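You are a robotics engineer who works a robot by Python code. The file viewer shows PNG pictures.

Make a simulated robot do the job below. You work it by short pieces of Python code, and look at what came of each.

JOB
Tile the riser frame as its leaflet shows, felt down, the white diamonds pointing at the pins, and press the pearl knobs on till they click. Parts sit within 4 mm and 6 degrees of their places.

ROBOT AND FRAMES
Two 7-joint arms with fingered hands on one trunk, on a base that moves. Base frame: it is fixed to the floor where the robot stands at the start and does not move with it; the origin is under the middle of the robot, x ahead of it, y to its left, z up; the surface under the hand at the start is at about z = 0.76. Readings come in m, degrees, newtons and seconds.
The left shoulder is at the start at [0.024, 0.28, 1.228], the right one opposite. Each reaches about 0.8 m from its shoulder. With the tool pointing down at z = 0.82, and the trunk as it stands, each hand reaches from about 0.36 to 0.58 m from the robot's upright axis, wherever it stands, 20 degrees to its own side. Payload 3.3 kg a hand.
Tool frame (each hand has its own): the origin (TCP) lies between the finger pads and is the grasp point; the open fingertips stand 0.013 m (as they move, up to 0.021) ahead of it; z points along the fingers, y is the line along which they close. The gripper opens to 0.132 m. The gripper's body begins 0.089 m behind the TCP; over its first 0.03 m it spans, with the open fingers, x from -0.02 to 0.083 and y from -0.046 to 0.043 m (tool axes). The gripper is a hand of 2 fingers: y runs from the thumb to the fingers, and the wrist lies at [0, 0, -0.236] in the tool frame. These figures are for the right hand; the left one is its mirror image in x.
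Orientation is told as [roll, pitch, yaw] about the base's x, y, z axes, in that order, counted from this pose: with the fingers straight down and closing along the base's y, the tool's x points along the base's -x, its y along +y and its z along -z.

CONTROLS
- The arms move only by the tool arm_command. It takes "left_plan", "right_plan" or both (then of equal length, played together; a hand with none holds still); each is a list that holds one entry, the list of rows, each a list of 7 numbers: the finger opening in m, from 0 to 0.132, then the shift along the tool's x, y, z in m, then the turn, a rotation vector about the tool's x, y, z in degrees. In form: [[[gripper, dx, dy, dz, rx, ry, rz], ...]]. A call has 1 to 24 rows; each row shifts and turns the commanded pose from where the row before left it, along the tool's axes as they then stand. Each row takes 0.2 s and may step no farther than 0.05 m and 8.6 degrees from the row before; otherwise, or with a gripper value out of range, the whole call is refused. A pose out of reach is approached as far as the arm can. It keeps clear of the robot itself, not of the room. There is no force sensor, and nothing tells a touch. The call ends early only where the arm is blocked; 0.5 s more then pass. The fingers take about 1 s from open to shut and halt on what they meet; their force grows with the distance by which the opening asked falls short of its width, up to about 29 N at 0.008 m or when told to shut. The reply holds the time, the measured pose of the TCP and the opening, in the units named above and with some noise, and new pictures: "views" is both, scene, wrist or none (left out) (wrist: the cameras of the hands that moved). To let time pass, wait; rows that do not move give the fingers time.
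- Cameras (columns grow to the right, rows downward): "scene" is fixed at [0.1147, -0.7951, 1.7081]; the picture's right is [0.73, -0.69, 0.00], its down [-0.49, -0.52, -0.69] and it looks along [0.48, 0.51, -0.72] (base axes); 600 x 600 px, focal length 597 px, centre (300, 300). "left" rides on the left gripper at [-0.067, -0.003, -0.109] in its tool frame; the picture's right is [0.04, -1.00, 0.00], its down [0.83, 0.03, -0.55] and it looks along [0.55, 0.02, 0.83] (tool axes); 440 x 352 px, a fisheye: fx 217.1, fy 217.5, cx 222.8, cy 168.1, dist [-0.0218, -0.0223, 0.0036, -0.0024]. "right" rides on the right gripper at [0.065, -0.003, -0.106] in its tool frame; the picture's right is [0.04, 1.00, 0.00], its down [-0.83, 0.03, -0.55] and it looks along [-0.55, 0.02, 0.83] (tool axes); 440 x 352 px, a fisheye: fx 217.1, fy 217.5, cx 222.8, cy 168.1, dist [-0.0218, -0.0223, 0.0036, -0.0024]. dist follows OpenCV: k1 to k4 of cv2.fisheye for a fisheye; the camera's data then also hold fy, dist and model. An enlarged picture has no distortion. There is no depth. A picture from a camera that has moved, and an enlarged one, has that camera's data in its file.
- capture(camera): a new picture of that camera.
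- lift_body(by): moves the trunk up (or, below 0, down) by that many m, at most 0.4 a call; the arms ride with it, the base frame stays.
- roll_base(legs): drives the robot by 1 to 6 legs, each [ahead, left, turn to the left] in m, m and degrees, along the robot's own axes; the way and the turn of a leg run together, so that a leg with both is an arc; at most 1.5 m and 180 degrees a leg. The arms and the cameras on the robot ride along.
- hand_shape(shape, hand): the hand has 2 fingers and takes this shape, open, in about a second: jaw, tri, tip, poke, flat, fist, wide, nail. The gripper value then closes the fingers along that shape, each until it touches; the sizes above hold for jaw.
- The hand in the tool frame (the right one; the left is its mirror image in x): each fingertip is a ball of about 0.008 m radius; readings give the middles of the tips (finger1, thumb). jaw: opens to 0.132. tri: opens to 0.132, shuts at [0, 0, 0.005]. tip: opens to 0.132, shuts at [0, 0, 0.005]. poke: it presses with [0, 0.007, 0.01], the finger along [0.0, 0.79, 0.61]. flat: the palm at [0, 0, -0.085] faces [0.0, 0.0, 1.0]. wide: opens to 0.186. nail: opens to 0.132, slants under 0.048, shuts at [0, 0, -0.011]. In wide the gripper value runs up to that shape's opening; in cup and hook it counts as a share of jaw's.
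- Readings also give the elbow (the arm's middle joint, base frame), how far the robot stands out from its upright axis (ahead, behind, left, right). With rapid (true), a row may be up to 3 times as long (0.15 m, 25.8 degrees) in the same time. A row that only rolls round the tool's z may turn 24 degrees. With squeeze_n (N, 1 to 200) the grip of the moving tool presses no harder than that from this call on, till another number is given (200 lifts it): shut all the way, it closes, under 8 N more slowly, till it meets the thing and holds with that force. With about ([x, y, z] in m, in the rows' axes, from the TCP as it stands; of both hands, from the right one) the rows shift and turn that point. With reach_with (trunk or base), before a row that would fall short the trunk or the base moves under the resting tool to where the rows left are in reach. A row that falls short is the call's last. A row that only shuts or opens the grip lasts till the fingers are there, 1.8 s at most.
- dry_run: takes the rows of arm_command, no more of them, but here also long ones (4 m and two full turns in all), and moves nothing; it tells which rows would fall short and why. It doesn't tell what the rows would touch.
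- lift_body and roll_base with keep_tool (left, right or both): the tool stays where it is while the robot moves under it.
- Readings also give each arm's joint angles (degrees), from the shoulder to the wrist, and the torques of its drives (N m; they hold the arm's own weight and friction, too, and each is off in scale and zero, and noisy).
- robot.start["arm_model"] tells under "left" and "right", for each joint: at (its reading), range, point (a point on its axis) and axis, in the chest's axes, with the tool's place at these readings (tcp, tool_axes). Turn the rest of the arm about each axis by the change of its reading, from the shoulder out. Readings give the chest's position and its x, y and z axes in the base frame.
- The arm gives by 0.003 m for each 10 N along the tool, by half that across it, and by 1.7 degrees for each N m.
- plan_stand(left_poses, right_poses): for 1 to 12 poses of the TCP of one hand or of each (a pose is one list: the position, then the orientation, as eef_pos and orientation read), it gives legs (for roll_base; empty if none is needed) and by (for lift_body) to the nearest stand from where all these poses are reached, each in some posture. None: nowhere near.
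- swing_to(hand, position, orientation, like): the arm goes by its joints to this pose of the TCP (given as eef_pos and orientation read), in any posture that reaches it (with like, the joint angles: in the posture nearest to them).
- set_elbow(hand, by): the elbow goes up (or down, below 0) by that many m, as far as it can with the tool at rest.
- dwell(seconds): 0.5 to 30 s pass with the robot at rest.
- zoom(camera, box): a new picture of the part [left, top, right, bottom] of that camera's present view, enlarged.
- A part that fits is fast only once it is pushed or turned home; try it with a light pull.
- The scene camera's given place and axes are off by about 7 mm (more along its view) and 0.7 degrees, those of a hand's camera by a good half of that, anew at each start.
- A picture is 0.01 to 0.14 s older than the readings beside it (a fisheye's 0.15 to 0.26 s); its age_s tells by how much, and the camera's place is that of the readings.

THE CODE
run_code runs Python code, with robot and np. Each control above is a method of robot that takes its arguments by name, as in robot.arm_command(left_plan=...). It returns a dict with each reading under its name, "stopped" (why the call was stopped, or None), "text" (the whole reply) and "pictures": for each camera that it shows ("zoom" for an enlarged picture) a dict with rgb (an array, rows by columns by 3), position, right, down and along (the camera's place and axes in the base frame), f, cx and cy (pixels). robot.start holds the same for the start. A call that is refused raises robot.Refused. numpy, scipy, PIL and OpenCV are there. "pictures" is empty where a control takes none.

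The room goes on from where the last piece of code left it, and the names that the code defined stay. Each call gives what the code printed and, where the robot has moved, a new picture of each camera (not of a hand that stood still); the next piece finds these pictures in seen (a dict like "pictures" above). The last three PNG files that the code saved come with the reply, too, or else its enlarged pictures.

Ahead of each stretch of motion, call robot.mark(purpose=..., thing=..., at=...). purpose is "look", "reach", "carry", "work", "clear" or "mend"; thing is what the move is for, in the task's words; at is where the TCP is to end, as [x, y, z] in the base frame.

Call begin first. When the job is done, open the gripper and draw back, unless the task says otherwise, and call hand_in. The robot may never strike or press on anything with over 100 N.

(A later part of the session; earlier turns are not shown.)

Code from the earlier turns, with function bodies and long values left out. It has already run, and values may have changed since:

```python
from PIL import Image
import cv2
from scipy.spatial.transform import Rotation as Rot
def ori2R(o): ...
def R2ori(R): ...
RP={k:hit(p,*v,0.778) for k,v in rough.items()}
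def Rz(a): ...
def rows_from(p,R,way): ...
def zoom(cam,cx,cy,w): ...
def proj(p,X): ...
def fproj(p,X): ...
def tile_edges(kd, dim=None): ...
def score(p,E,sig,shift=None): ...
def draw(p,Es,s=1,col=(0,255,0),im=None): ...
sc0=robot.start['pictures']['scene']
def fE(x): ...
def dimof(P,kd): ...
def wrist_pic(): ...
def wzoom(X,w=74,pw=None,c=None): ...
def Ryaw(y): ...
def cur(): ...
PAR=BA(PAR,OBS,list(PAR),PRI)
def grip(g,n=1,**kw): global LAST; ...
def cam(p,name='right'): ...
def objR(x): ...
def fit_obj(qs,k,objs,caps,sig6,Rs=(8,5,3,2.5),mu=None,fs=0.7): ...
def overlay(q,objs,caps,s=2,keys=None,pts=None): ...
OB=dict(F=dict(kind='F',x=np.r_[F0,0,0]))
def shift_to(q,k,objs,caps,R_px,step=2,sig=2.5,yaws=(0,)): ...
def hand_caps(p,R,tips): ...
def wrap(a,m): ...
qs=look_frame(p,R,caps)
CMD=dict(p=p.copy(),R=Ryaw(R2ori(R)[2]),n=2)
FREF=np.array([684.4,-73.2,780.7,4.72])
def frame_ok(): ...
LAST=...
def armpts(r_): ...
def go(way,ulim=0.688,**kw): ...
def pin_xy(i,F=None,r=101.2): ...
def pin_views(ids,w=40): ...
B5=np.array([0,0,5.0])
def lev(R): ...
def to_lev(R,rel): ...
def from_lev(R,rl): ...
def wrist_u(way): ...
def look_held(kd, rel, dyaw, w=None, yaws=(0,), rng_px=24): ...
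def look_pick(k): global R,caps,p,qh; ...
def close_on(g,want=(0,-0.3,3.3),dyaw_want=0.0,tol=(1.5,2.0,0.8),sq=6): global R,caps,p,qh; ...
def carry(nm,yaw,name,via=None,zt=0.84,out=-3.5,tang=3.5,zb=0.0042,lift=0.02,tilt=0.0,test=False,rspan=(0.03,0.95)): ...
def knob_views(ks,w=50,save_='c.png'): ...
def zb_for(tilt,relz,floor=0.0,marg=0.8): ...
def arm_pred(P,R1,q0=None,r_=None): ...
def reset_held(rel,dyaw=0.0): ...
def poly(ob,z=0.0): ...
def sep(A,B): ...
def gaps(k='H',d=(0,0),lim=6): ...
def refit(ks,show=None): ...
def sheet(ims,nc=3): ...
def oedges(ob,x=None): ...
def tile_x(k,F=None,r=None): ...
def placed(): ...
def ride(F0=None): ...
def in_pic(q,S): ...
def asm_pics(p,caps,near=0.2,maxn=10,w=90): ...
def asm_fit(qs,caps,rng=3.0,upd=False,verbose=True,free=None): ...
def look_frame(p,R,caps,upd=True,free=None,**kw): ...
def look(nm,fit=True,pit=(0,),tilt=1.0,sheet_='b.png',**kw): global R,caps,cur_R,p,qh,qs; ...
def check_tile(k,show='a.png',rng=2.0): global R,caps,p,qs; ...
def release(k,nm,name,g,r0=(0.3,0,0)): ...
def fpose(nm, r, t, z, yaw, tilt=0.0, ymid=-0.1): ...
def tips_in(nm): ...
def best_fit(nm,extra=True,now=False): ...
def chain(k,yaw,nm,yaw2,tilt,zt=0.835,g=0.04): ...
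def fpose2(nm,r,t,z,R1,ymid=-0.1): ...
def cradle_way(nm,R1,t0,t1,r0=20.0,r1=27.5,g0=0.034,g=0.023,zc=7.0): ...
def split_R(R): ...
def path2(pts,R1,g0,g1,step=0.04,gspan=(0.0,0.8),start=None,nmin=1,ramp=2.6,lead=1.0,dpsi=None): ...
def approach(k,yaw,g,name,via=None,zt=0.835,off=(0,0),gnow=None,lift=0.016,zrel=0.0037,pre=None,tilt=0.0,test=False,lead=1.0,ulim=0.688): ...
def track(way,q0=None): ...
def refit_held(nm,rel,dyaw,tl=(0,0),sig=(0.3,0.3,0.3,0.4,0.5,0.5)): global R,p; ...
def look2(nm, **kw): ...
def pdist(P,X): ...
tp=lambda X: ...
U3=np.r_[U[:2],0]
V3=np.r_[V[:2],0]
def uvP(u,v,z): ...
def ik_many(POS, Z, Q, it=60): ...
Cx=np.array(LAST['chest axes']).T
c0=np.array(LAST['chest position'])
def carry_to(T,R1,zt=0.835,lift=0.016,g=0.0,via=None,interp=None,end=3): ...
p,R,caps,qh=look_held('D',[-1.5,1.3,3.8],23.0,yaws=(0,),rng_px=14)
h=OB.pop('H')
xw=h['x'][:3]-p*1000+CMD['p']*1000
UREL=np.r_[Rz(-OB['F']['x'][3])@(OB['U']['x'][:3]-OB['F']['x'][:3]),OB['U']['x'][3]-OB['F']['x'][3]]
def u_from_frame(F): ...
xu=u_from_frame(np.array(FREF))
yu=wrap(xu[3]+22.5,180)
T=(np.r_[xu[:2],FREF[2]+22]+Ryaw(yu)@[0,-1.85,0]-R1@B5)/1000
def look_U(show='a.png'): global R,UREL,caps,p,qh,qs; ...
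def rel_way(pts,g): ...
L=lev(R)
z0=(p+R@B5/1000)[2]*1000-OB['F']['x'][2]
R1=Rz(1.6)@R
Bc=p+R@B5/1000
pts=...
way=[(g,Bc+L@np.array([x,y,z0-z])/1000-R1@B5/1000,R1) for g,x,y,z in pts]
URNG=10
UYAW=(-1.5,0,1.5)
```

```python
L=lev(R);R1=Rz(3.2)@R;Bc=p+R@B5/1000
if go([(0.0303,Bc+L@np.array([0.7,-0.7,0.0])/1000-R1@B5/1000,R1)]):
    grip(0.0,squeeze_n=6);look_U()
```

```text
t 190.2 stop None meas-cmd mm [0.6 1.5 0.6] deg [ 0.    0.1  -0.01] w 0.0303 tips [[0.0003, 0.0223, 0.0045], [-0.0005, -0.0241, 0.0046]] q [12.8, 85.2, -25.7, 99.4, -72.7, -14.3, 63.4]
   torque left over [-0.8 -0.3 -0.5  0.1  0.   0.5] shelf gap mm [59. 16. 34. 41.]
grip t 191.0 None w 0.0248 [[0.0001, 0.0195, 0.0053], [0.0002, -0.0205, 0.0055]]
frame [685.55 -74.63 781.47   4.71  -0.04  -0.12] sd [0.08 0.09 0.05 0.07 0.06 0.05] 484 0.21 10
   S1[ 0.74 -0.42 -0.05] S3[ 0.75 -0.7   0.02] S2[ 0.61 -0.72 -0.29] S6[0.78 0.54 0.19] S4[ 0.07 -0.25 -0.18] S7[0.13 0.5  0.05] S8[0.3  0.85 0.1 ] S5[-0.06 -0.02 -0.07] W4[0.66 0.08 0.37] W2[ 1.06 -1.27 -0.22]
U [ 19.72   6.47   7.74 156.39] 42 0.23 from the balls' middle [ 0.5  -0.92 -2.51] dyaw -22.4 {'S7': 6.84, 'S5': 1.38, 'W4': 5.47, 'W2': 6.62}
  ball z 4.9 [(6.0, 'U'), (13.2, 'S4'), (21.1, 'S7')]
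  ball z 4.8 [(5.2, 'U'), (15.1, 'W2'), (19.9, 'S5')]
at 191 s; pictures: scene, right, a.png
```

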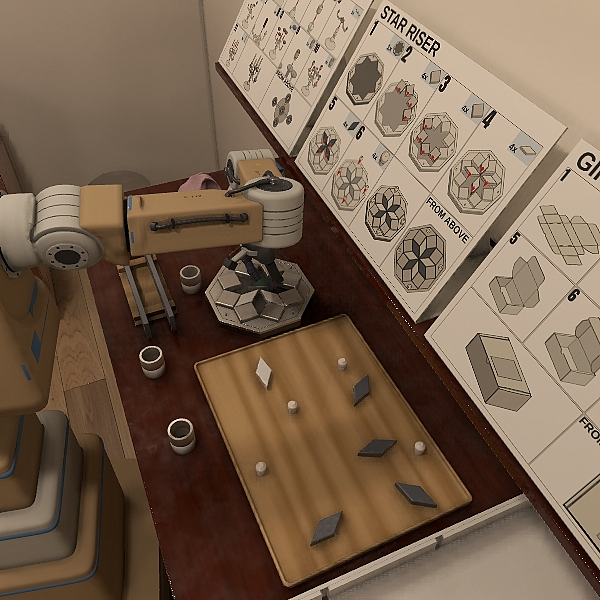

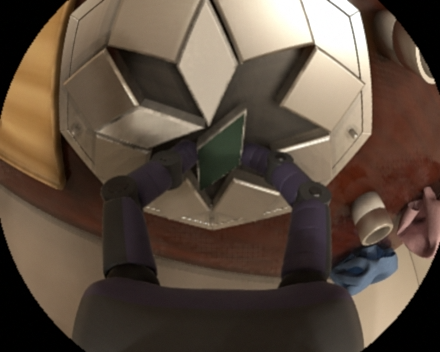

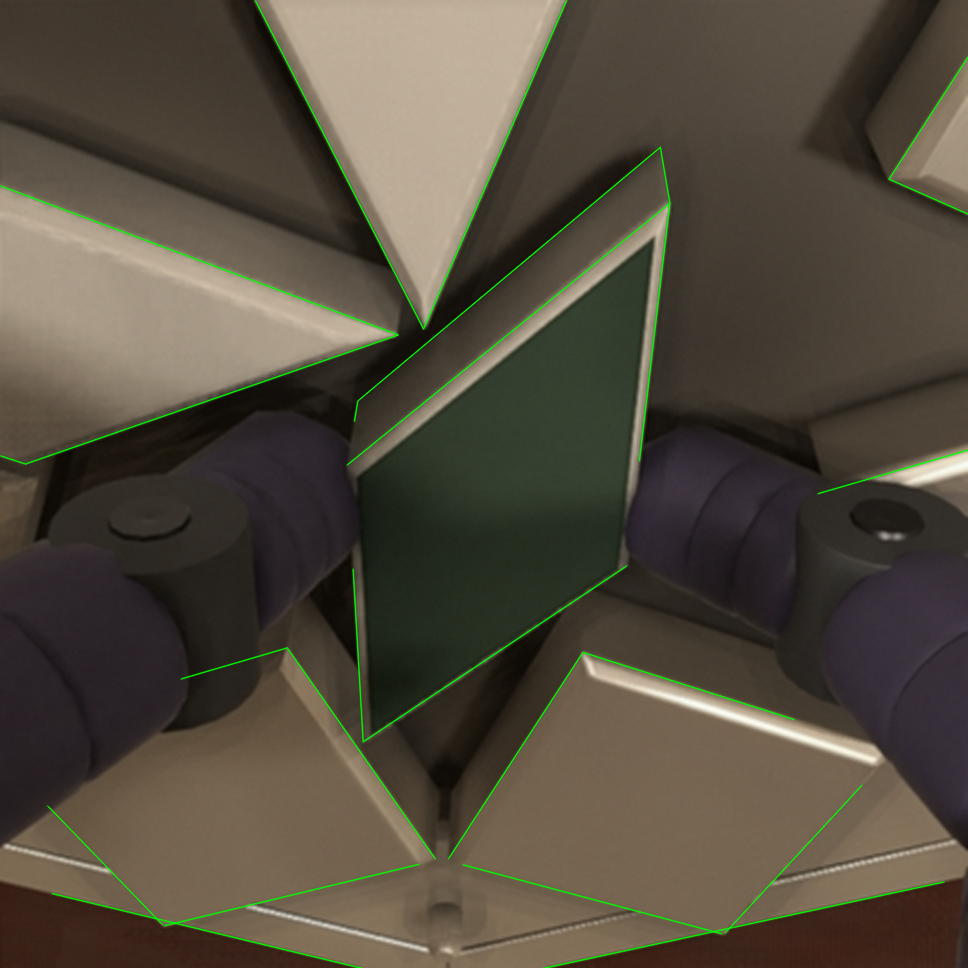

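```python
TU=(R.T@(OB['U']['x'][:3]-p*1000),R.T@objR(OB['U']['x']));print(TU[0])
ZTRAY=765.3;YF=85.5;fF=np.array([np.cos(np.radians(YF)),np.sin(np.radians(YF)),0]);B0=uvP(0.635,-0.325,ZTRAY/1000)
def flip_pose(s,h,tl):
    R1=ori2R([0,tl,YF]);return (0.0,B0+fF*s/1000+[0,0,h/1000]-R1@B5/1000,R1)
pc,Rc=CMD['p'],CMD['R'];_,T,R1=flip_pose(0,40,70)
s0=pc+[0,0,0.02]
for lead in (1.5,2.0):
    way=[(0,pc+[0,0,0.003],Rc),(0,pc+[0,0,0.010],Rc),(0,s0,Rc)]+path2([uvP(0.675,0.12,0.835),uvP(0.645,-0.10,0.855),uvP(0.635,-0.29,0.85),T+[0,0,0.016]],R1,0,0,start=(s0,Rc),step=0.046,lead=lead)+[(0,T+[0,0,0.005],R1),(0,T,R1),(0,T,R1)]
    print(lead,len(way),wrist_u(way).max().round(3),robot.dry_run(right_plan=[rows_from(pc,Rc,way[:24])])['text'].split('\n')[0]);q_=track(way)
drag=[flip_pose(*a) for a in [(6,37.8,70),(15,36.2,70),(24,35.0,70),(33,33.9,70),(42,32.6,70),(52,30,67),(61,25.5,62),(68,19,56),(72,14.5,52),(73,12.8,50),(73,12.8,50)]]
track(drag,q_)
print(robot.dry_run(right_plan=[rows_from(pc,Rc,way[2::3]+[way[-1]]+drag)])['text'].split('\n')[0])
```

```text
[ 0.1518 -0.9294  2.4471]
1.5 24 0.655 every row is in reach
least shelf gaps [48. 12. 31. 40.] at rows [2 0 0 0] end [ -4.3  80.2 -77.2  95.  -82.2 -31.5   5.4] [212. 168. 121.  48.]
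2.0 27 0.655 every row is in reach
least shelf gaps [47. 12. 31. 40.] at rows [3 0 0 0] end [  1.2  80.3 -83.8  95.2 -81.1 -30.7   5.9] [212. 168. 121.  47.]
least shelf gaps [184. 123.  87.  41.] at rows [9 9 9 6] end [  36.    92.7 -112.4  112.5  -67.3  -31.4    0.5] [184. 123.  87.  47.]
every row is in reach
at 191 s; pictures: scene
```

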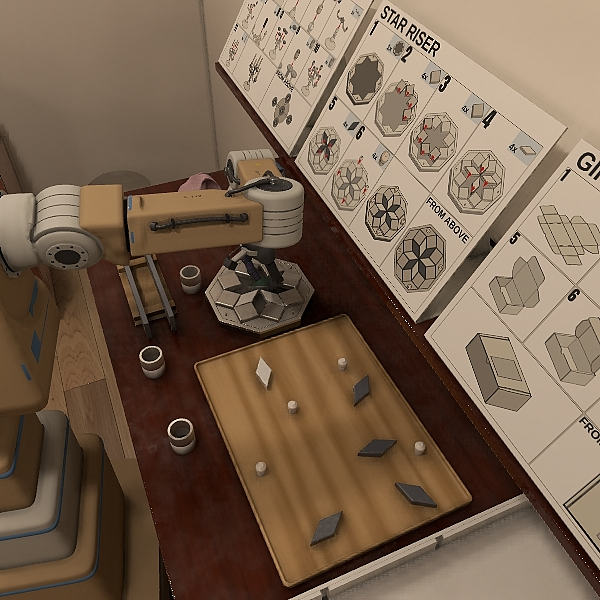

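```python
lead=1.5
way=[(0,pc+[0,0,0.003],Rc),(0,pc+[0,0,0.010],Rc),(0,s0,Rc)]+path2([uvP(0.675,0.12,0.835),uvP(0.645,-0.10,0.855),uvP(0.635,-0.29,0.85),T+[0,0,0.016]],R1,0,0,start=(s0,Rc),step=0.046,lead=lead)+[(0,T+[0,0,0.005],R1),(0,T,R1),(0,T,R1)]
q=LAST['right_joint angles']
for i,w in enumerate(way+drag):
    q,gp,e=arm_pred(w[1],w[2],q)
    if i%3==0 or i==len(way)-1:
        X,A=armpts({**LAST,'right_joint angles':list(q)});print(i,'tcp',np.round([w[1]@U3,w[1]@V3,w[1][2]],3),'ori',R2ori(w[2]).round(0),'elbow/j5/wrist',np.c_[X@U3,X@V3,X[:,2]][3:6].round(2).tolist(),q[:6])
```

```text
0 tcp [0.685 0.174 0.795] ori [ 0. -8.  3.] elbow/j5/wrist [[0.63, -0.04, 1.14], [0.66, 0.16, 1.1], [0.65, 0.16, 1.03]] [ 13.9  84.2 -25.5  98.  -74.  -14.6]
3 tcp [0.683 0.164 0.817] ori [-1. -8.  6.] elbow/j5/wrist [[0.63, -0.04, 1.17], [0.66, 0.15, 1.12], [0.65, 0.15, 1.05]] [ 13.5  89.6 -26.  102.6 -73.5 -10.9]
6 tcp [0.669 0.082 0.841] ori [-8. -4. 21.] elbow/j5/wrist [[0.62, -0.06, 1.25], [0.63, 0.1, 1.14], [0.63, 0.1, 1.07]] [ 15.  107.8 -43.3 117.6 -61.1  -5.3]
9 tcp [ 0.655 -0.012  0.852] ori [-16.   6.  35.] elbow/j5/wrist [[0.6, -0.07, 1.29], [0.61, 0.06, 1.15], [0.61, 0.05, 1.08]] [ 14.9 116.6 -55.3 126.5 -58.5  -8. ]
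12 tcp [ 0.644 -0.106  0.855] ori [-22.  21.  46.] elbow/j5/wrist [[0.6, -0.07, 1.29], [0.6, 0.03, 1.12], [0.6, 0.0, 1.06]] [ 10.4 117.8 -64.1 130.  -60.3 -15. ]
15 tcp [ 0.639 -0.202  0.854] ori [-22.  40.  56.] elbow/j5/wrist [[0.62, -0.06, 1.26], [0.6, 0.01, 1.07], [0.59, -0.04, 1.02]] [  2.6 110.9 -71.1 126.8 -65.1 -24. ]
18 tcp [ 0.635 -0.297  0.848] ori [-14.  61.  71.] elbow/j5/wrist [[0.63, -0.06, 1.18], [0.6, -0.03, 0.99], [0.58, -0.1, 0.96]] [ -5.2  96.2 -76.6 113.9 -73.6 -30.4]
21 tcp [ 0.634 -0.32   0.812] ori [ 0. 70. 85.] elbow/j5/wrist [[0.61, -0.07, 1.11], [0.6, -0.04, 0.91], [0.58, -0.11, 0.89]] [ -4.4  81.1 -77.2  96.3 -82.3 -31.4]
23 tcp [ 0.634 -0.32   0.807] ori [ 0. 70. 85.] elbow/j5/wrist [[0.61, -0.07, 1.1], [0.6, -0.04, 0.91], [0.58, -0.11, 0.89]] [ -4.3  80.2 -77.2  95.  -82.2 -31.5]
24 tcp [ 0.632 -0.315  0.805] ori [ 0. 70. 85.] elbow/j5/wrist [[0.61, -0.07, 1.1], [0.6, -0.03, 0.9], [0.57, -0.1, 0.89]] [ -3.4  79.5 -76.8  94.9 -83.8 -31.5]
27 tcp [ 0.625 -0.289  0.801] ori [ 0. 70. 85.] elbow/j5/wrist [[0.62, -0.04, 1.09], [0.58, -0.01, 0.9], [0.57, -0.07, 0.88]] [  26.5   76.8 -108.2   97.4  -84.   -26.1]
30 tcp [ 0.618 -0.262  0.793] ori [-0. 62. 86.] elbow/j5/wrist [[0.62, -0.04, 1.12], [0.58, 0.0, 0.93], [0.56, -0.06, 0.9]] [  35.5   81.9 -113.   105.6  -80.8  -27.5]
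33 tcp [ 0.615 -0.251  0.781] ori [-0. 50. 85.] elbow/j5/wrist [[0.62, -0.07, 1.16], [0.59, -0.02, 0.97], [0.57, -0.08, 0.93]] [  36.    92.7 -112.4  112.5  -67.3  -31.4]
at 191 s; pictures: none, as the robot has not moved
```

```python
dirs=np.arange(75,150,7.5)
print(dirs)
for tl in (70,66):
  for s_ in (0,42):
    P=np.array([Cx.T@(B0+np.array([np.cos(np.radians(d-19.5)),np.sin(np.radians(d-19.5)),0])*s_/1000+[0,0,0.036]-c0) for d in dirs]);Z=np.array([Cx.T@ori2R([0,tl,d-19.5])[:,2] for d in dirs])
    Q,err,mg=ik_many(P,Z,np.tile([10,90,-90,105,-70,-30,0.],(len(dirs),1)),it=90)
    print(tl,s_,[int(m) if e<0.003 else None for m,e in zip(mg,err)],Q[4,:6].round(0))
```

```text
[ 75.   82.5  90.   97.5 105.  112.5 120.  127.5 135.  142.5]
70 0 [14, 14, 13, 13, 12, 11, 8, 5, 0, None] [  32.   77. -124.   94.  -72.  -25.]
70 42 [9, 8, 8, 7, 6, 5, 2, 0, None, None] [  45.   73. -133.   98.  -78.  -22.]
66 0 [16, 15, 15, 15, 15, 14, 12, 8, 2, None] [  28.   82. -118.   98.  -69.  -28.]
66 42 [10, 9, 8, 8, 7, 6, 4, 0, None, None] [  44.   79. -129.  102.  -77.  -25.]
at 191 s; pictures: none, as the robot has not moved
```

```python
robot.mark(purpose='mend',thing='the overturned white diamond 3: to the tray, to roll it felt down',at=[float(v) for v in T])
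Uob=OB.pop('U')
ok=go(way,far=True)
p,R=cur();caps=hand_caps(p,R,LAST['right_fingertips'])
def u_model(al=0.0,d=(0,0,0)):
    # the held overturned tile, pivoted by al degrees about the ball line (same sense as the hand's tilt)
    Ry_=Rot.from_rotvec([0,np.radians(al),0]).as_matrix();return p*1000+R@(B5+Ry_@(TU[0]+d-B5)),R@Ry_@TU[1]
def u_edges(al=0.0,d=(0,0,0)):
    c,Rm=u_model(al,d);E,N=tile_edges('U',dimof(PAR,'U'));return E@Rm.T+c/1000
def show_u(q,al=0.0,d=(0,0,0),s=2.0):
    im=cv2.resize(q['rgb'],None,fx=s,fy=s,interpolation=cv2.INTER_CUBIC);E=u_edges(al,d);draw(q,E[np.arange(len(E))%4!=0],s,(0,200,255),im);return im
def scene_at(X,w=70):
    uv=proj(cam(sc0,'scene'),X);return cam(zoom('scene',round(uv[0]),round(uv[1]),w),'scene')
qh=cam(wzoom(p+R@B5/1000,135));Image.fromarray(show_u(qh)).save('a.png')
qsn=scene_at(p,100);Image.fromarray(show_u(qsn,s=1.5)).save('b.png')
print('lowest point of the tile',u_edges().reshape(-1,3)[:,2].min()*1000-ZTRAY)
for k in ('D4','D3','D2'):
    O2={k:dict(kind='D',x=np.r_[PAR[k][:2],779.0,PAR[k][2],0,0])}
    uv=fproj(cam(wrist_pic()),RP[k]);print(k,uv.round())
```

```text
t 196.0 stop None meas-cmd mm [ 0.7 -0.6 -1.8] deg [ 0.25  0.03 -0.28] w 0.0251 tips [[0.0001, 0.0195, 0.0053], [0.0003, -0.0203, 0.0037]] q [-10.5, 80.3, -70.3, 95.2, -82.5, -32.3, 5.2]
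   torque left over [-0.1  0.6  0.1  0.1  0.  -0.2] shelf gap mm [211. 166. 119.  48.]
lowest point of the tile 2.780965419251288
D4 [[294. 151.]]
D3 [[135. 111.]]
D2 [[ 92. 201.]]
at 196 s; pictures: scene, right, a.png, b.png
```

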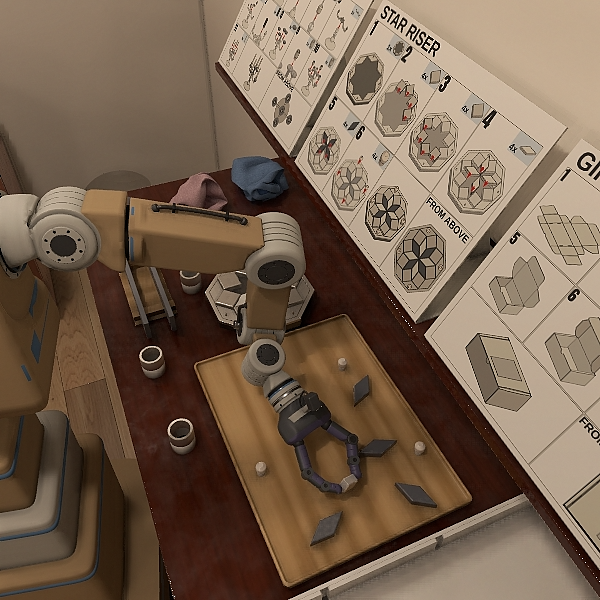

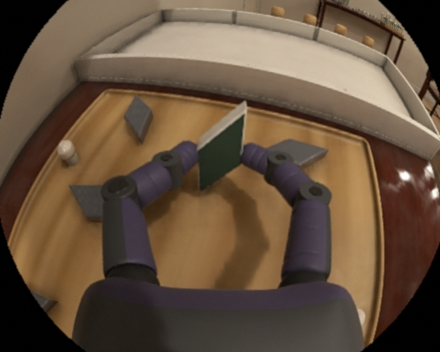

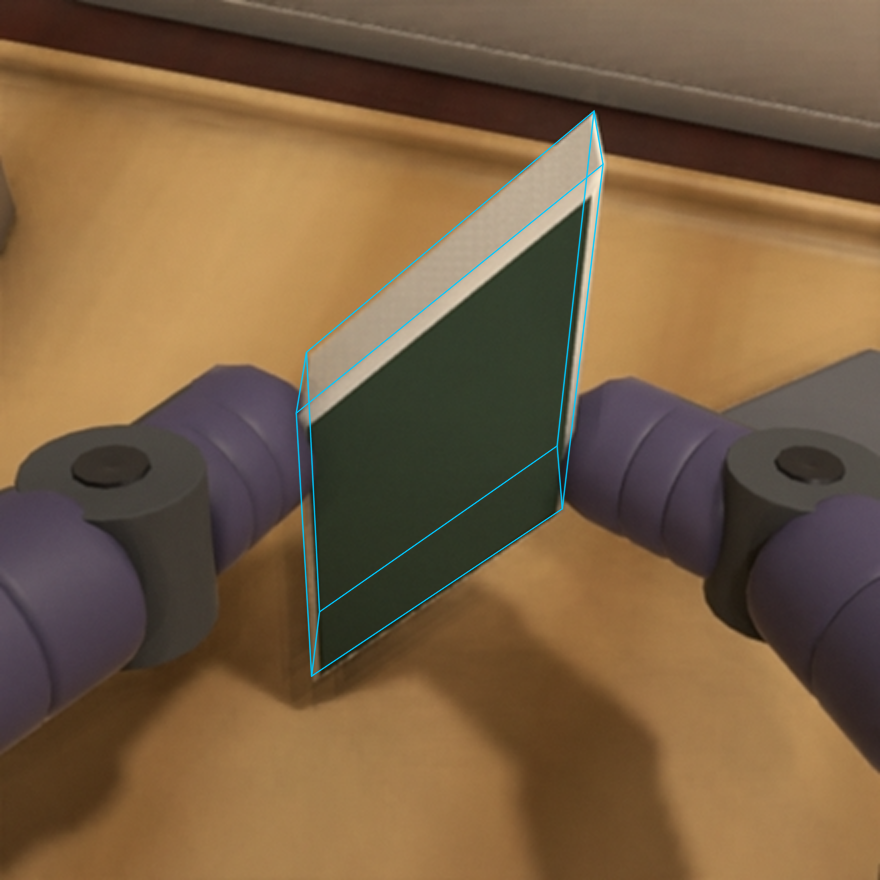

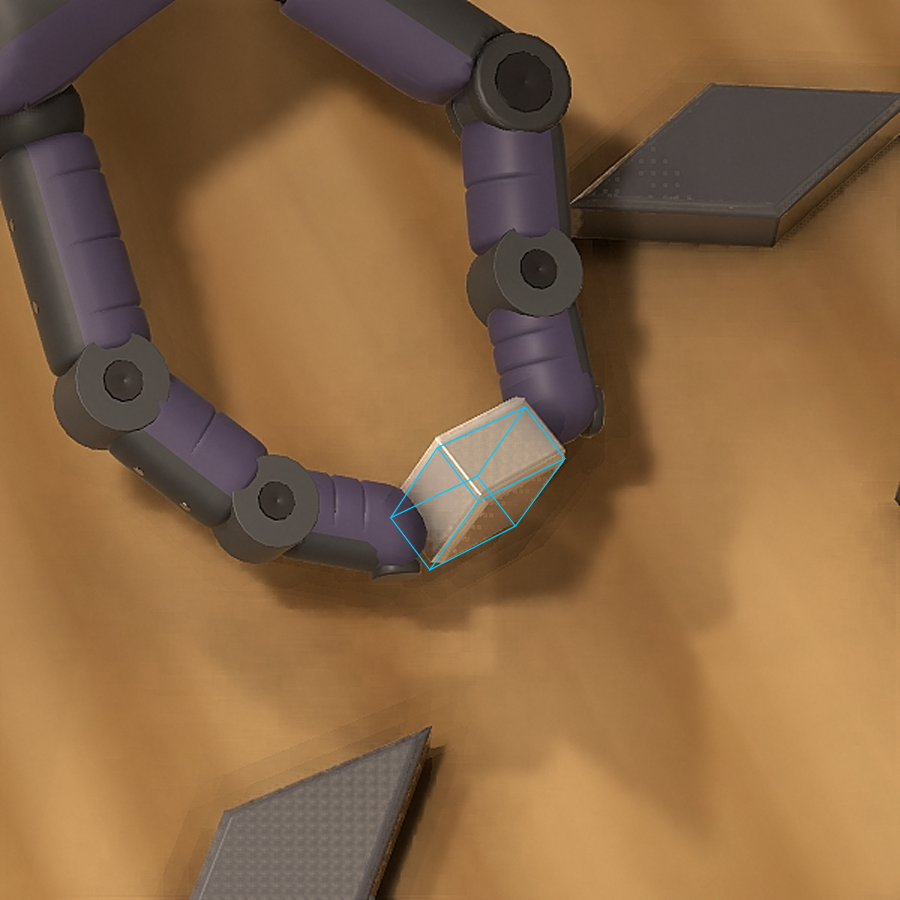

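```python
ims=[]
for k,w in (('D4',80),('D3',70),('D2',80)):
    O2={k:dict(kind='D',x=np.r_[PAR[k][:2],779.0,PAR[k][2],0,0])};q=cam(wzoom(RP[k],w))
    shift_to(q,k,O2,caps,16);fit_obj([q],k,O2,caps,[3,3,3,2,.2,.2],Rs=(7,5,3));o=O2[k];print(k,(o['x'][:4]-np.r_[PAR[k][:2],779,PAR[k][2]]).round(2),o['sd'].round(2),o['n'],round(o['med'],2));ims.append(overlay(q,O2,caps,1))
Image.fromarray(np.hstack(ims)).save('a.png')
print(p*1000-CMD['p']*1000, np.array(LAST['right_eef_pos'] if 'right_eef_pos' in LAST else [0,0,0]))
```

```text
D4 [-3.41 -3.65 -4.13 -0.05] [0.67 0.81 0.86 0.34 0.19 0.2 ] 30 0.26
D3 [-0.34 -3.67 -4.1  -0.18] [0.24 0.6  0.46 0.17 0.19 0.18] 58 0.48
D2 [-2.77 -0.19 -0.06 -0.36] [1.83 1.28 2.02 0.5  0.2  0.2 ] 12 0.11
[ 0.3988 -0.3674 -1.0611] [ 0.4913 -0.5132  0.8063]
at 196 s; pictures: a.png
```

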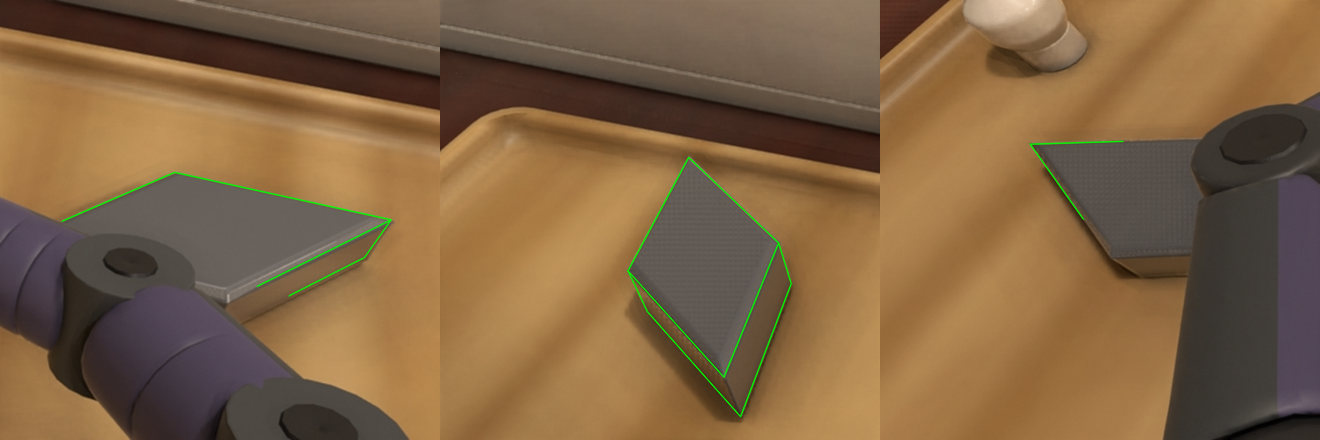

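```python
d1=[flip_pose(*a) for a in [(5,38.0,70),(13,36.6,70),(22,35.4,70),(31,34.3,70),(40,33.2,70),(48,31.6,69),(52,30.4,68),(52,30.4,68),(52,30.4,68)]]
robot.mark(purpose='mend',thing='the overturned white diamond 3: roll it over on its point',at=[float(v) for v in d1[-1][1]])
ok=go(d1,far=True)
p,R=cur();caps=hand_caps(p,R,LAST['right_fingertips'])
qh=cam(wzoom(p+R@B5/1000,150));qsn=scene_at(p,100)
def fit_al(als):
    best=[]
    for al in als:
        E=u_edges(al);E=E[np.arange(len(E))%4!=0];best.append((score(qh,E,2.5)+score(qsn,E,2.0),al))
    return max(best)[1]
al=fit_al(np.arange(-30,120,2.0));print('pivot',al,'tile angle',al+R2ori(R)[1]+8,'lowest',u_edges(al).reshape(-1,3)[:,2].min()*1000-ZTRAY)
Image.fromarray(show_u(qh,al)).save('a.png');Image.fromarray(show_u(qsn,al,s=1.5)).save('b.png')
```

```text
t 197.9 stop None meas-cmd mm [-0.6  0.  -0.7] deg [ 0.03  0.05 -0.1 ] w 0.0216 tips [[0.0001, 0.0172, 0.0044], [0.0, -0.0189, 0.0047]] q [30.4, 76.4, -110.4, 100.1, -84.8, -25.5, 14.8]
   torque left over [-0.4 -0.4  0.6 -0.3  0.3 -0.1] shelf gap mm [222. 183. 133.  44.]
pivot 44.0 tile angle 119.97250147867281 lowest -1.2865669364837231
at 198 s; pictures: scene, right, a.png, b.png
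```

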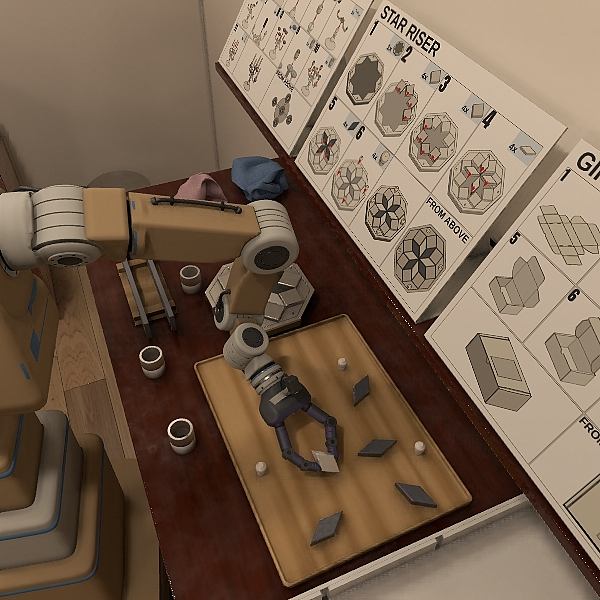

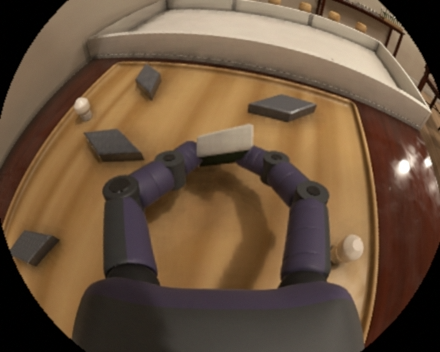

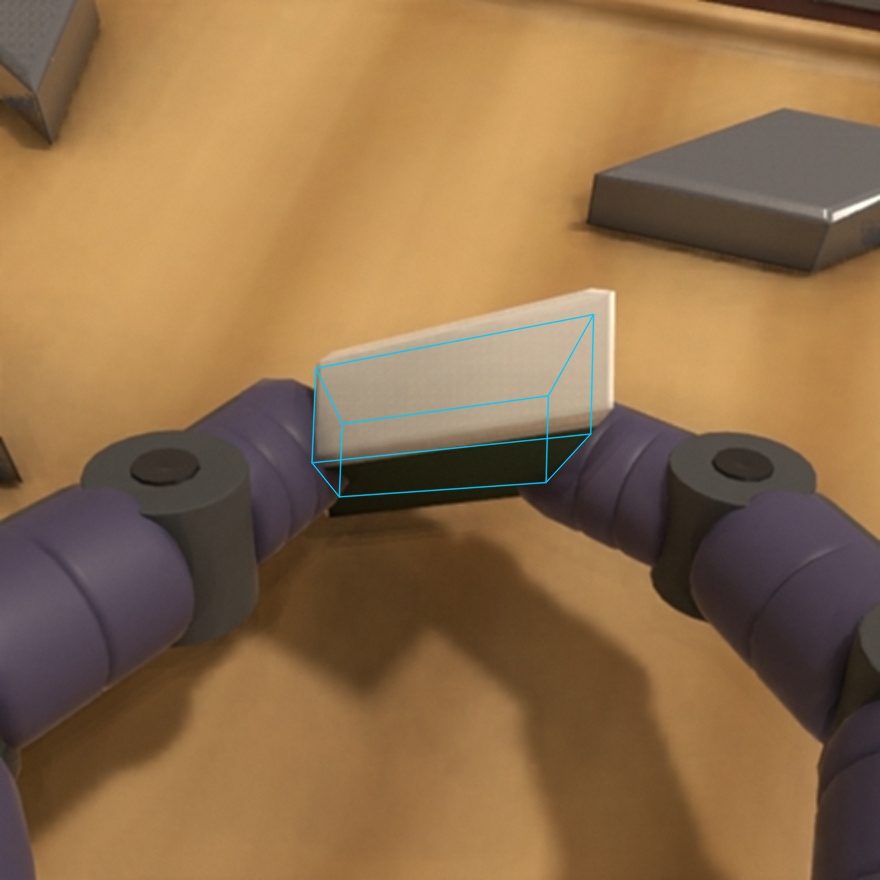

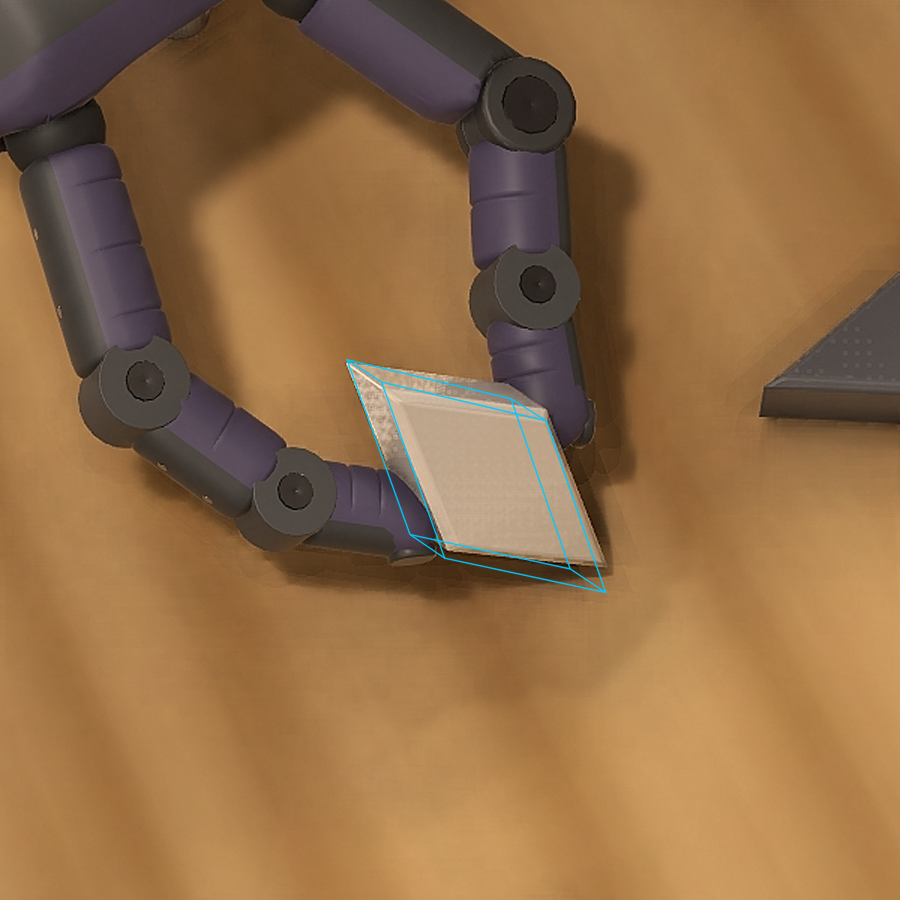

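```python
d2=[flip_pose(*a) for a in [(57,28.2,68),(63,24.5,67),(68.5,20,65),(72.5,15.8,62),(74.5,12.8,60),(74.5,12.8,60),(74.5,12.8,60)]]
robot.mark(purpose='mend',thing='white diamond 3: lay it down on its felt',at=[float(v) for v in d2[-1][1]])
ok=go(d2,far=True)
p,R=cur();caps=hand_caps(p,R,LAST['right_fingertips'])
qh=cam(wzoom(p+R@B5/1000,150));qsn=scene_at(p,100)
Image.fromarray(cv2.resize(qh['rgb'],None,fx=2,fy=2,interpolation=cv2.INTER_CUBIC)).save('a.png');Image.fromarray(cv2.resize(qsn['rgb'],None,fx=1.5,fy=1.5,interpolation=cv2.INTER_CUBIC)).save('b.png')
```

```text
t 199.5 stop None meas-cmd mm [-1.  -0.3 -0.6] deg [ 0.08 -0.1  -0.05] w 0.0223 tips [[0.0001, 0.0172, 0.0044], [0.0, -0.0189, 0.0047]] q [36.7, 80.6, -114.0, 105.9, -79.3, -27.6, 12.6]
   torque left over [-0.5  0.9  0.   0.1  0.1 -0.1] shelf gap mm [213. 166. 119.  41.]
at 200 s; pictures: scene, right, a.png, b.png
```

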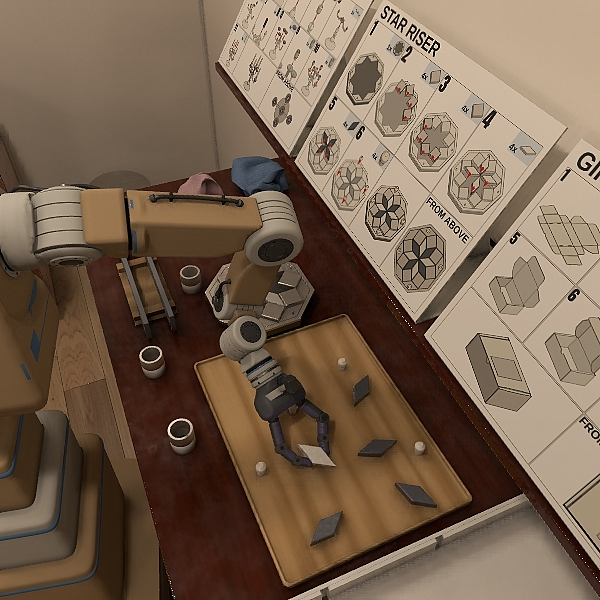

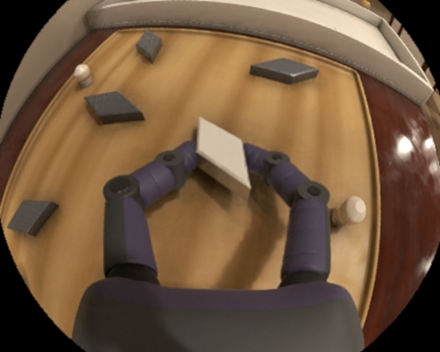

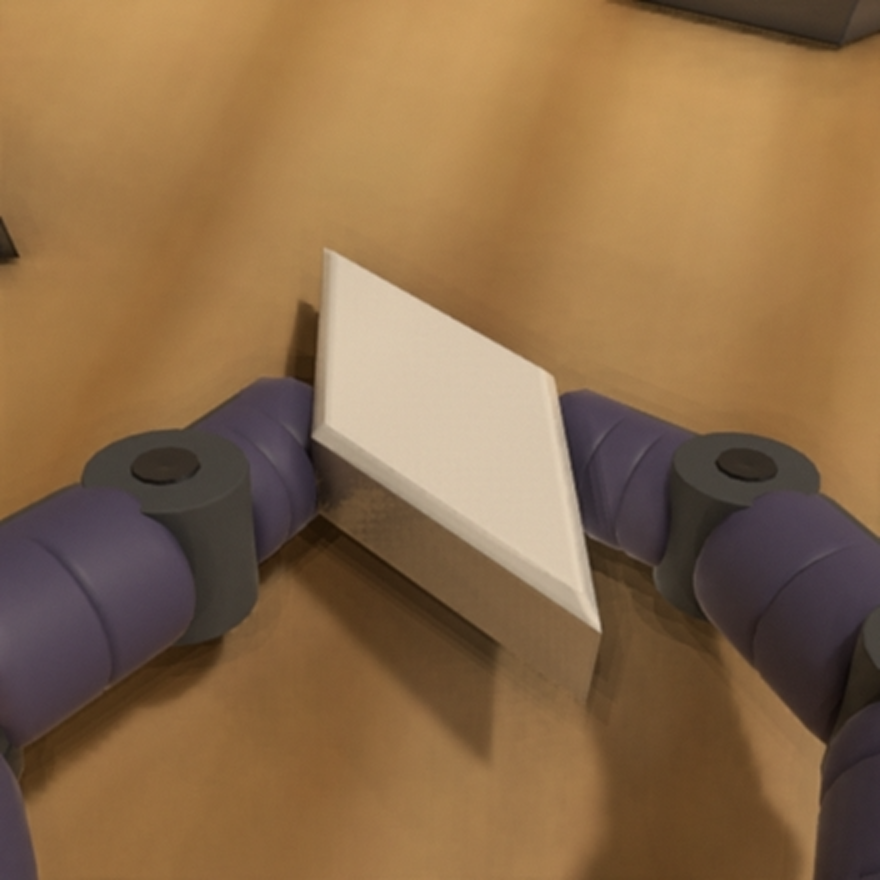

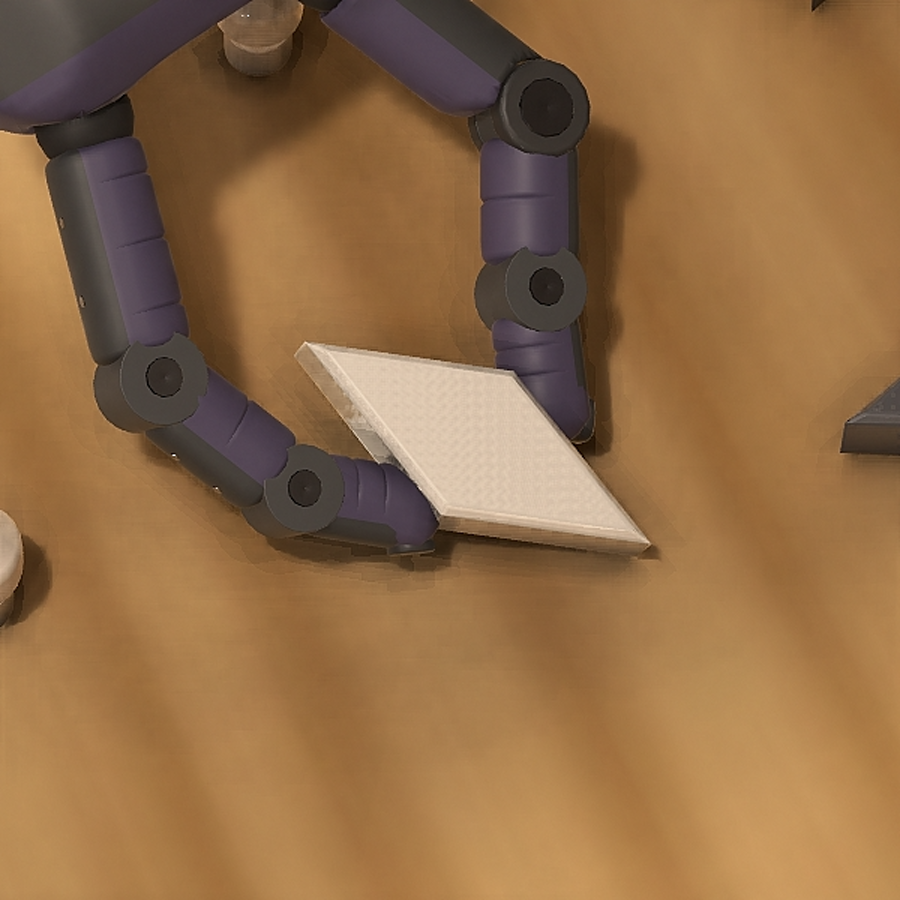

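```python
robot.mark(purpose='mend',thing='white diamond 3: let it lie on its felt',at=[float(v) for v in p])
grip(0.042)
p,R,caps,qh=look_held('D',[-2.0,-0.5,4.5],22.5,yaws=(-9,-6,-3,0,3,6,9),rng_px=40,w=150);Image.fromarray(overlay(qh,OB,caps,2)).save('a.png')
h=OB['H'];O2={'W3':dict(kind='D',x=np.r_[h['x'][:2],779.0,h['x'][3],0,0])};qsn=scene_at(h['x'][:3]/1000,100)
shift_to(qsn,'W3',O2,caps,20);fit_obj([qsn],'W3',O2,caps,[3,3,.01,2,.01,.01],Rs=(4,3,2));print(O2['W3']['x'].round(2),O2['W3']['n'],O2['W3']['med']);Image.fromarray(overlay(qsn,O2,caps,1.3)).save('b.png')
```

```text
grip t 200.5 None w 0.0432 [[-0.0001, 0.029, 0.0053], [0.0002, -0.0296, 0.0049]]
held [ 495.8  -444.56  778.5   109.17    0.01   -0.05] sd [0.06 0.16 0.34 0.16 0.38 0.44] 53 0.06 in hand [-0.06 -1.09  4.14] 23.84
[ 497.57 -443.39  779.    109.15   -0.     -0.  ] 64 0.4640259706861014
at 201 s; pictures: scene, right, a.png, b.png
```

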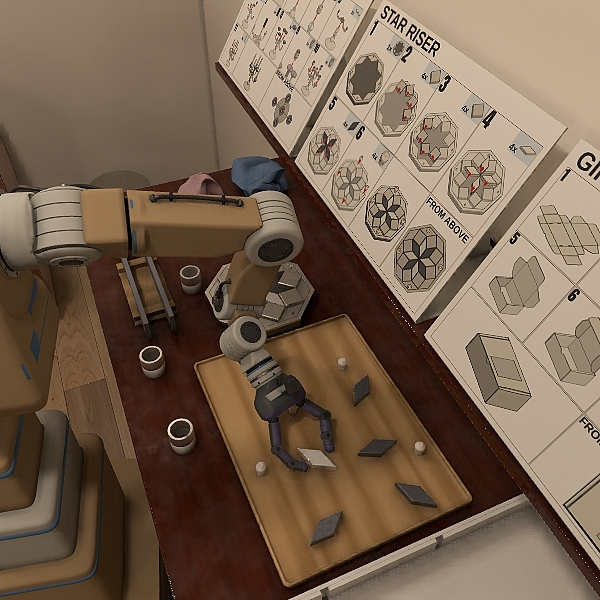

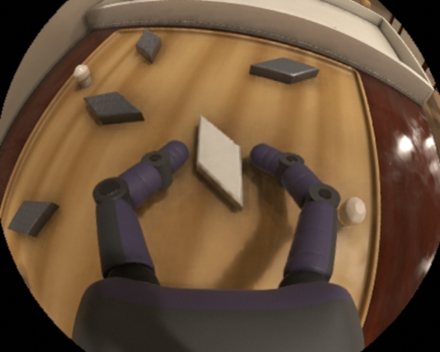

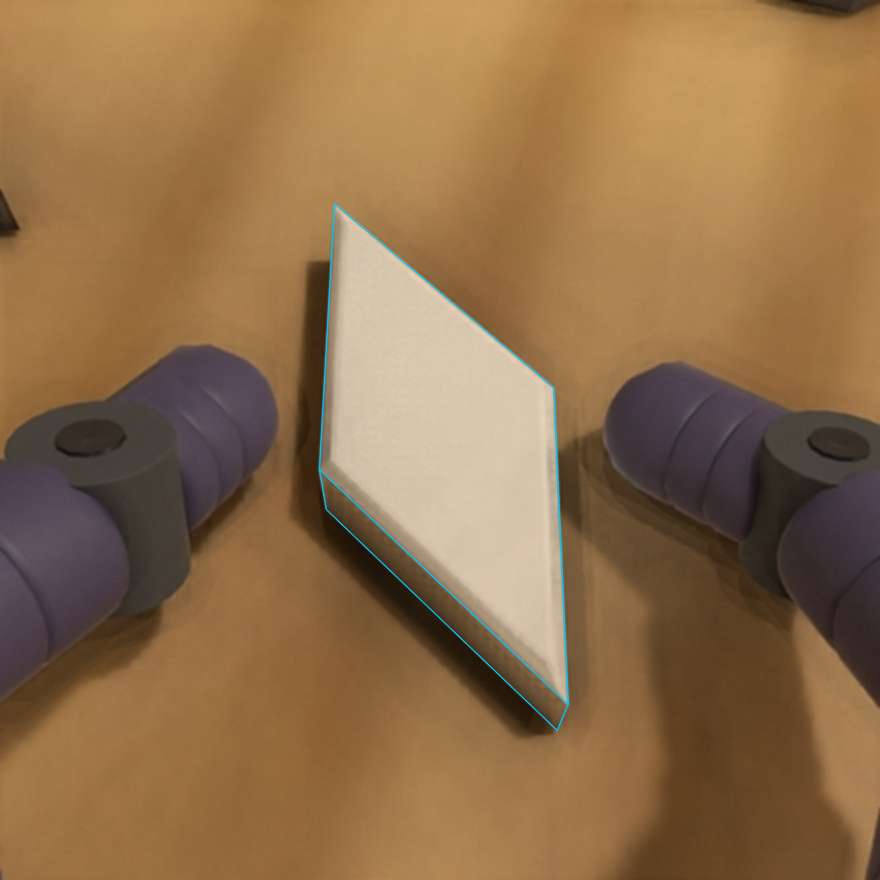

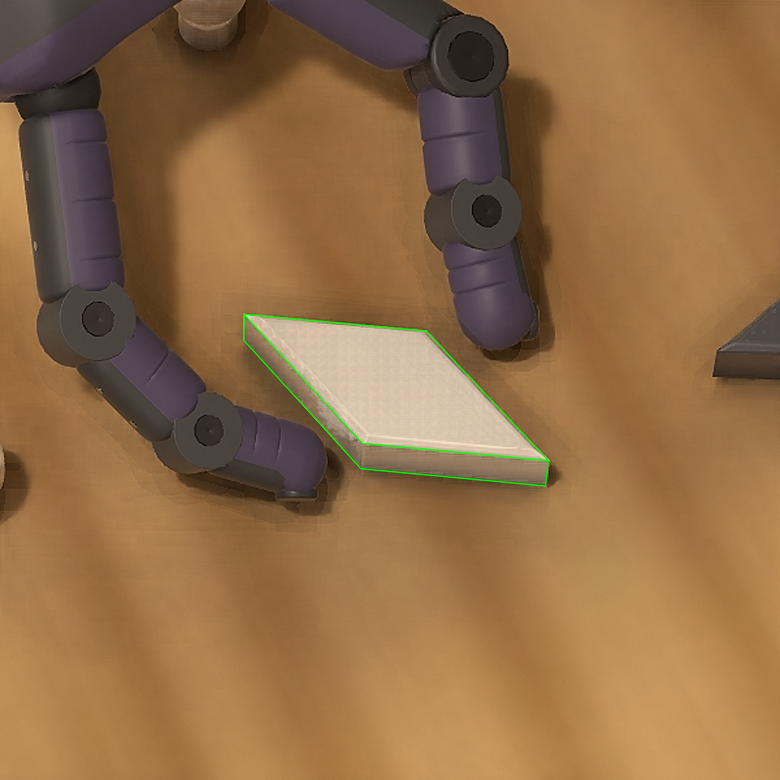

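```python
h=OB['H'];yw=h['x'][3]-22.5;L1=Ryaw(yw);Bt=(h['x'][:3]-L1@(np.array([0,-0.3,3.0])-B5))/1000;Bc=p+R@B5/1000;t0=R2ori(R)[1];y0=R2ori(R)[2]
n=8;way=[]
for i in range(1,n+1):
    a=[0.11,0.25,0.39,0.53,0.67,0.81,0.93,1.0][i-1];R1=ori2R([0,t0*(1-a),y0+(yw-y0)*a]);Bi=Bc+(Bt-Bc)*a+[0,0,0.003*np.sin(np.pi*min(1,a*1.02))**0.7]
    way.append((0.040 if i>2 else 0.042,Bi-R1@B5/1000,R1))
way=[(0.042,w[1],w[2]) for w in way];way+=[way[-1]]*2
robot.mark(purpose='reach',thing='white diamond 3',at=[float(v) for v in way[-1][1]])
RP['W3']=np.r_[h['x'][:2]/1000,0.779];PAR['W3']=np.r_[h['x'][:2],h['x'][3]]
if go(way): look_pick('W3')
```

```text
t 202.6 stop None meas-cmd mm [ 0.2 -1.2  1. ] deg [0.08 0.17 0.21] w 0.0432 tips [[-0.0001, 0.029, 0.0053], [0.0002, -0.0296, 0.0049]] q [50.8, 128.3, -143.2, 99.3, -2.6, 14.6, -60.0]
   torque left over [-0.2 -0.7  0.3  0.1 -0.2 -0.2] shelf gap mm [ 95.  74. 107. 146.]
held [ 496.53 -445.42  779.29  109.44   -0.46   -0.16] sd [0.05 0.15 0.31 0.13 0.36 0.42] 54 0.21 in hand [0.1  0.2  3.51] 22.51
at 203 s; pictures: scene, right, a.png
```

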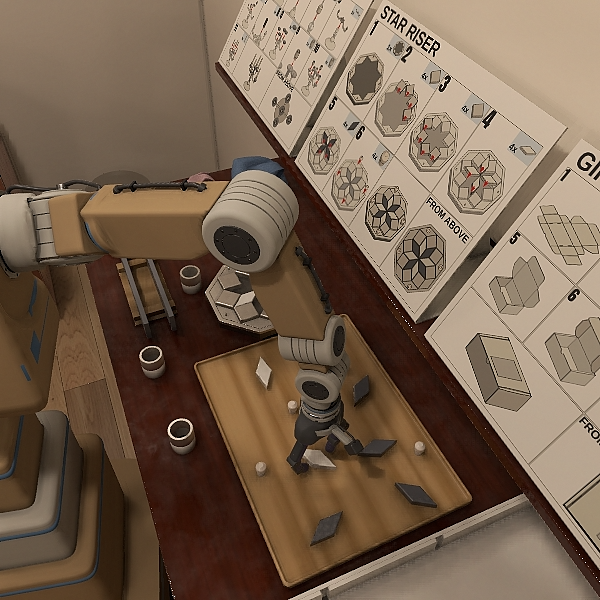

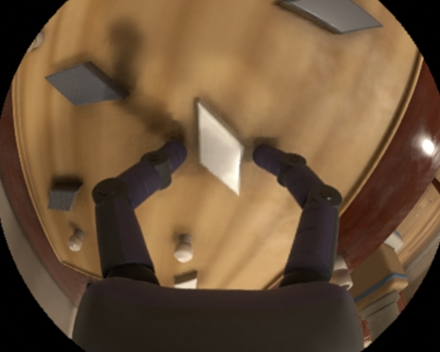

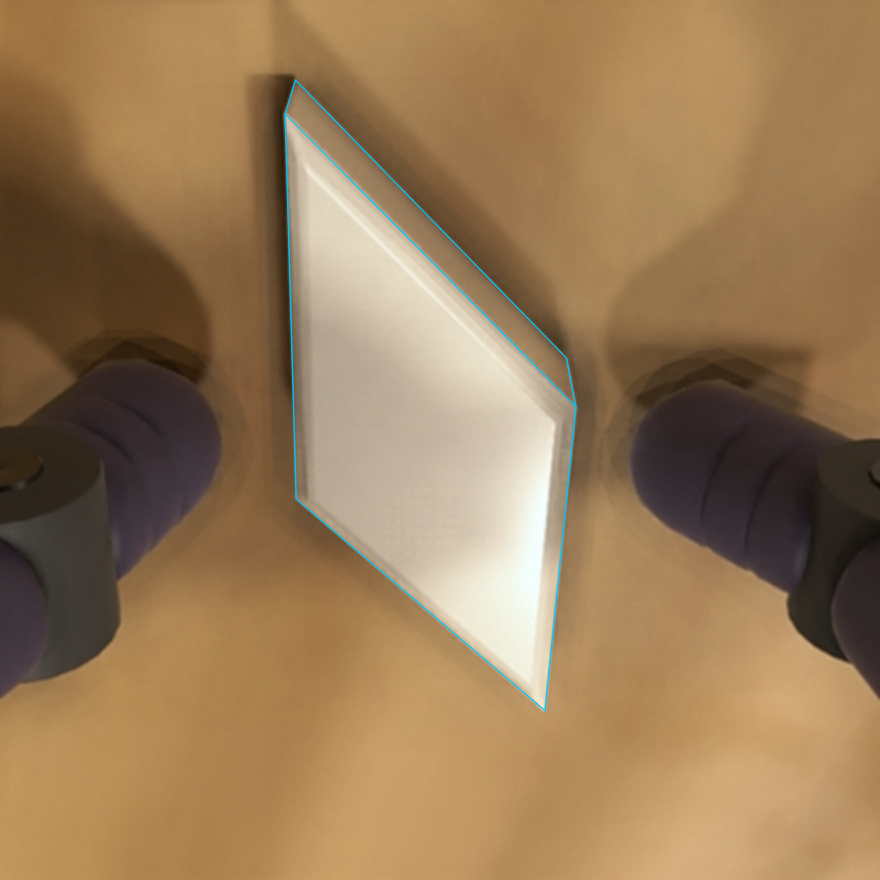

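```python
close_on(0.042,want=(0,-0.3,3.2),dyaw_want=22.5,tol=(1.3,2.0,0.8))
h=OB['H']
if frame_ok() and h['n']>25 and h['med']<0.5 and abs(h['dyaw']-22.5)<2:
    yw=94.65-h['dyaw']
    way=carry('R2',yw,'white diamond 3 to the riser frame',out=0.0,tang=0.0,tilt=0,zb=0.0140,zt=0.838,test=True);track(way)
    if carry('R2',yw,'white diamond 3 to the riser frame',out=0.0,tang=0.0,tilt=0,zb=0.0140,zt=0.838):
        look('R2',pit=(-2,0,2))
```

```text
grip t 204.0 None w 0.0268 [[-0.0001, 0.0219, 0.0045], [-0.0005, -0.0198, 0.0048]]
held [ 495.53 -444.76  778.78  109.48   -0.7    -0.2 ] sd [0.06 0.17 0.37 0.13 0.37 0.43] 46 0.26 in hand [-0.5   1.01  3.61] 22.61
frame in scene moved [ 0.1   0.06 -0.    0.02]
19 [0.617 0.617 0.617 0.62  0.623 0.627 0.63  0.634 0.637 0.641 0.644 0.648 0.651 0.654 0.655 0.655 0.655 0.655 0.655] every row is in reach
right fingertips at the last pose, as now bent (base frame): [[0.661, -0.029, 0.807], [0.701, -0.041, 0.808]]
least shelf gaps [42. 17. 34. 38.] at rows [13 16 16 14] end [ 60.6  80.5 -68.8  93.4 -80.9  -5.5  -3.1] [47. 17. 34. 38.]
t 208.4 stop None meas-cmd mm [ 0.8 -0.4 -0.8] deg [ 0.05 -0.33  0.07] w 0.0262 tips [[-0.0003, 0.0207, 0.005], [-0.0003, -0.0189, 0.0038]] q [59.0, 81.5, -67.1, 95.2, -80.8, -5.8, -2.3]
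   torque left over [-0.2  0.7  0.5  0.1  0.  -0.1] shelf gap mm [49. 20. 36. 38.]
frame [684.94 -73.01 780.12   4.69   0.15  -0.11] sd [0.09 0.09 0.05 0.07 0.06 0.06] 607 0.25 10
   S1[ 0.53 -0.35  0.  ] S3[ 0.75 -0.4  -0.21] S6[0.54 0.42 0.24] S4[ 0.46  0.18 -0.22] S7[0.42 0.16 0.02] S8[ 0.27  0.34 -0.1 ] S5[ 0.35 -0.07 -0.11] W4[0.44 0.29 0.48] W2[ 1.21 -1.11 -0.48]
held [682.07 -34.96 805.68  95.01  -1.25   0.25] 44 50.4 0.26 in hand [-0.51  0.94  4.68] 22.9
R2 radial -0.66 tang -0.52 yaw 0.32 bottom over frame top 12.76
gaps {'S6': 2.18, 'S4': 0.71, 'W4': 2.31, 'W2': 2.51}
at 208 s; pictures: scene, right, a.png, b.png
```

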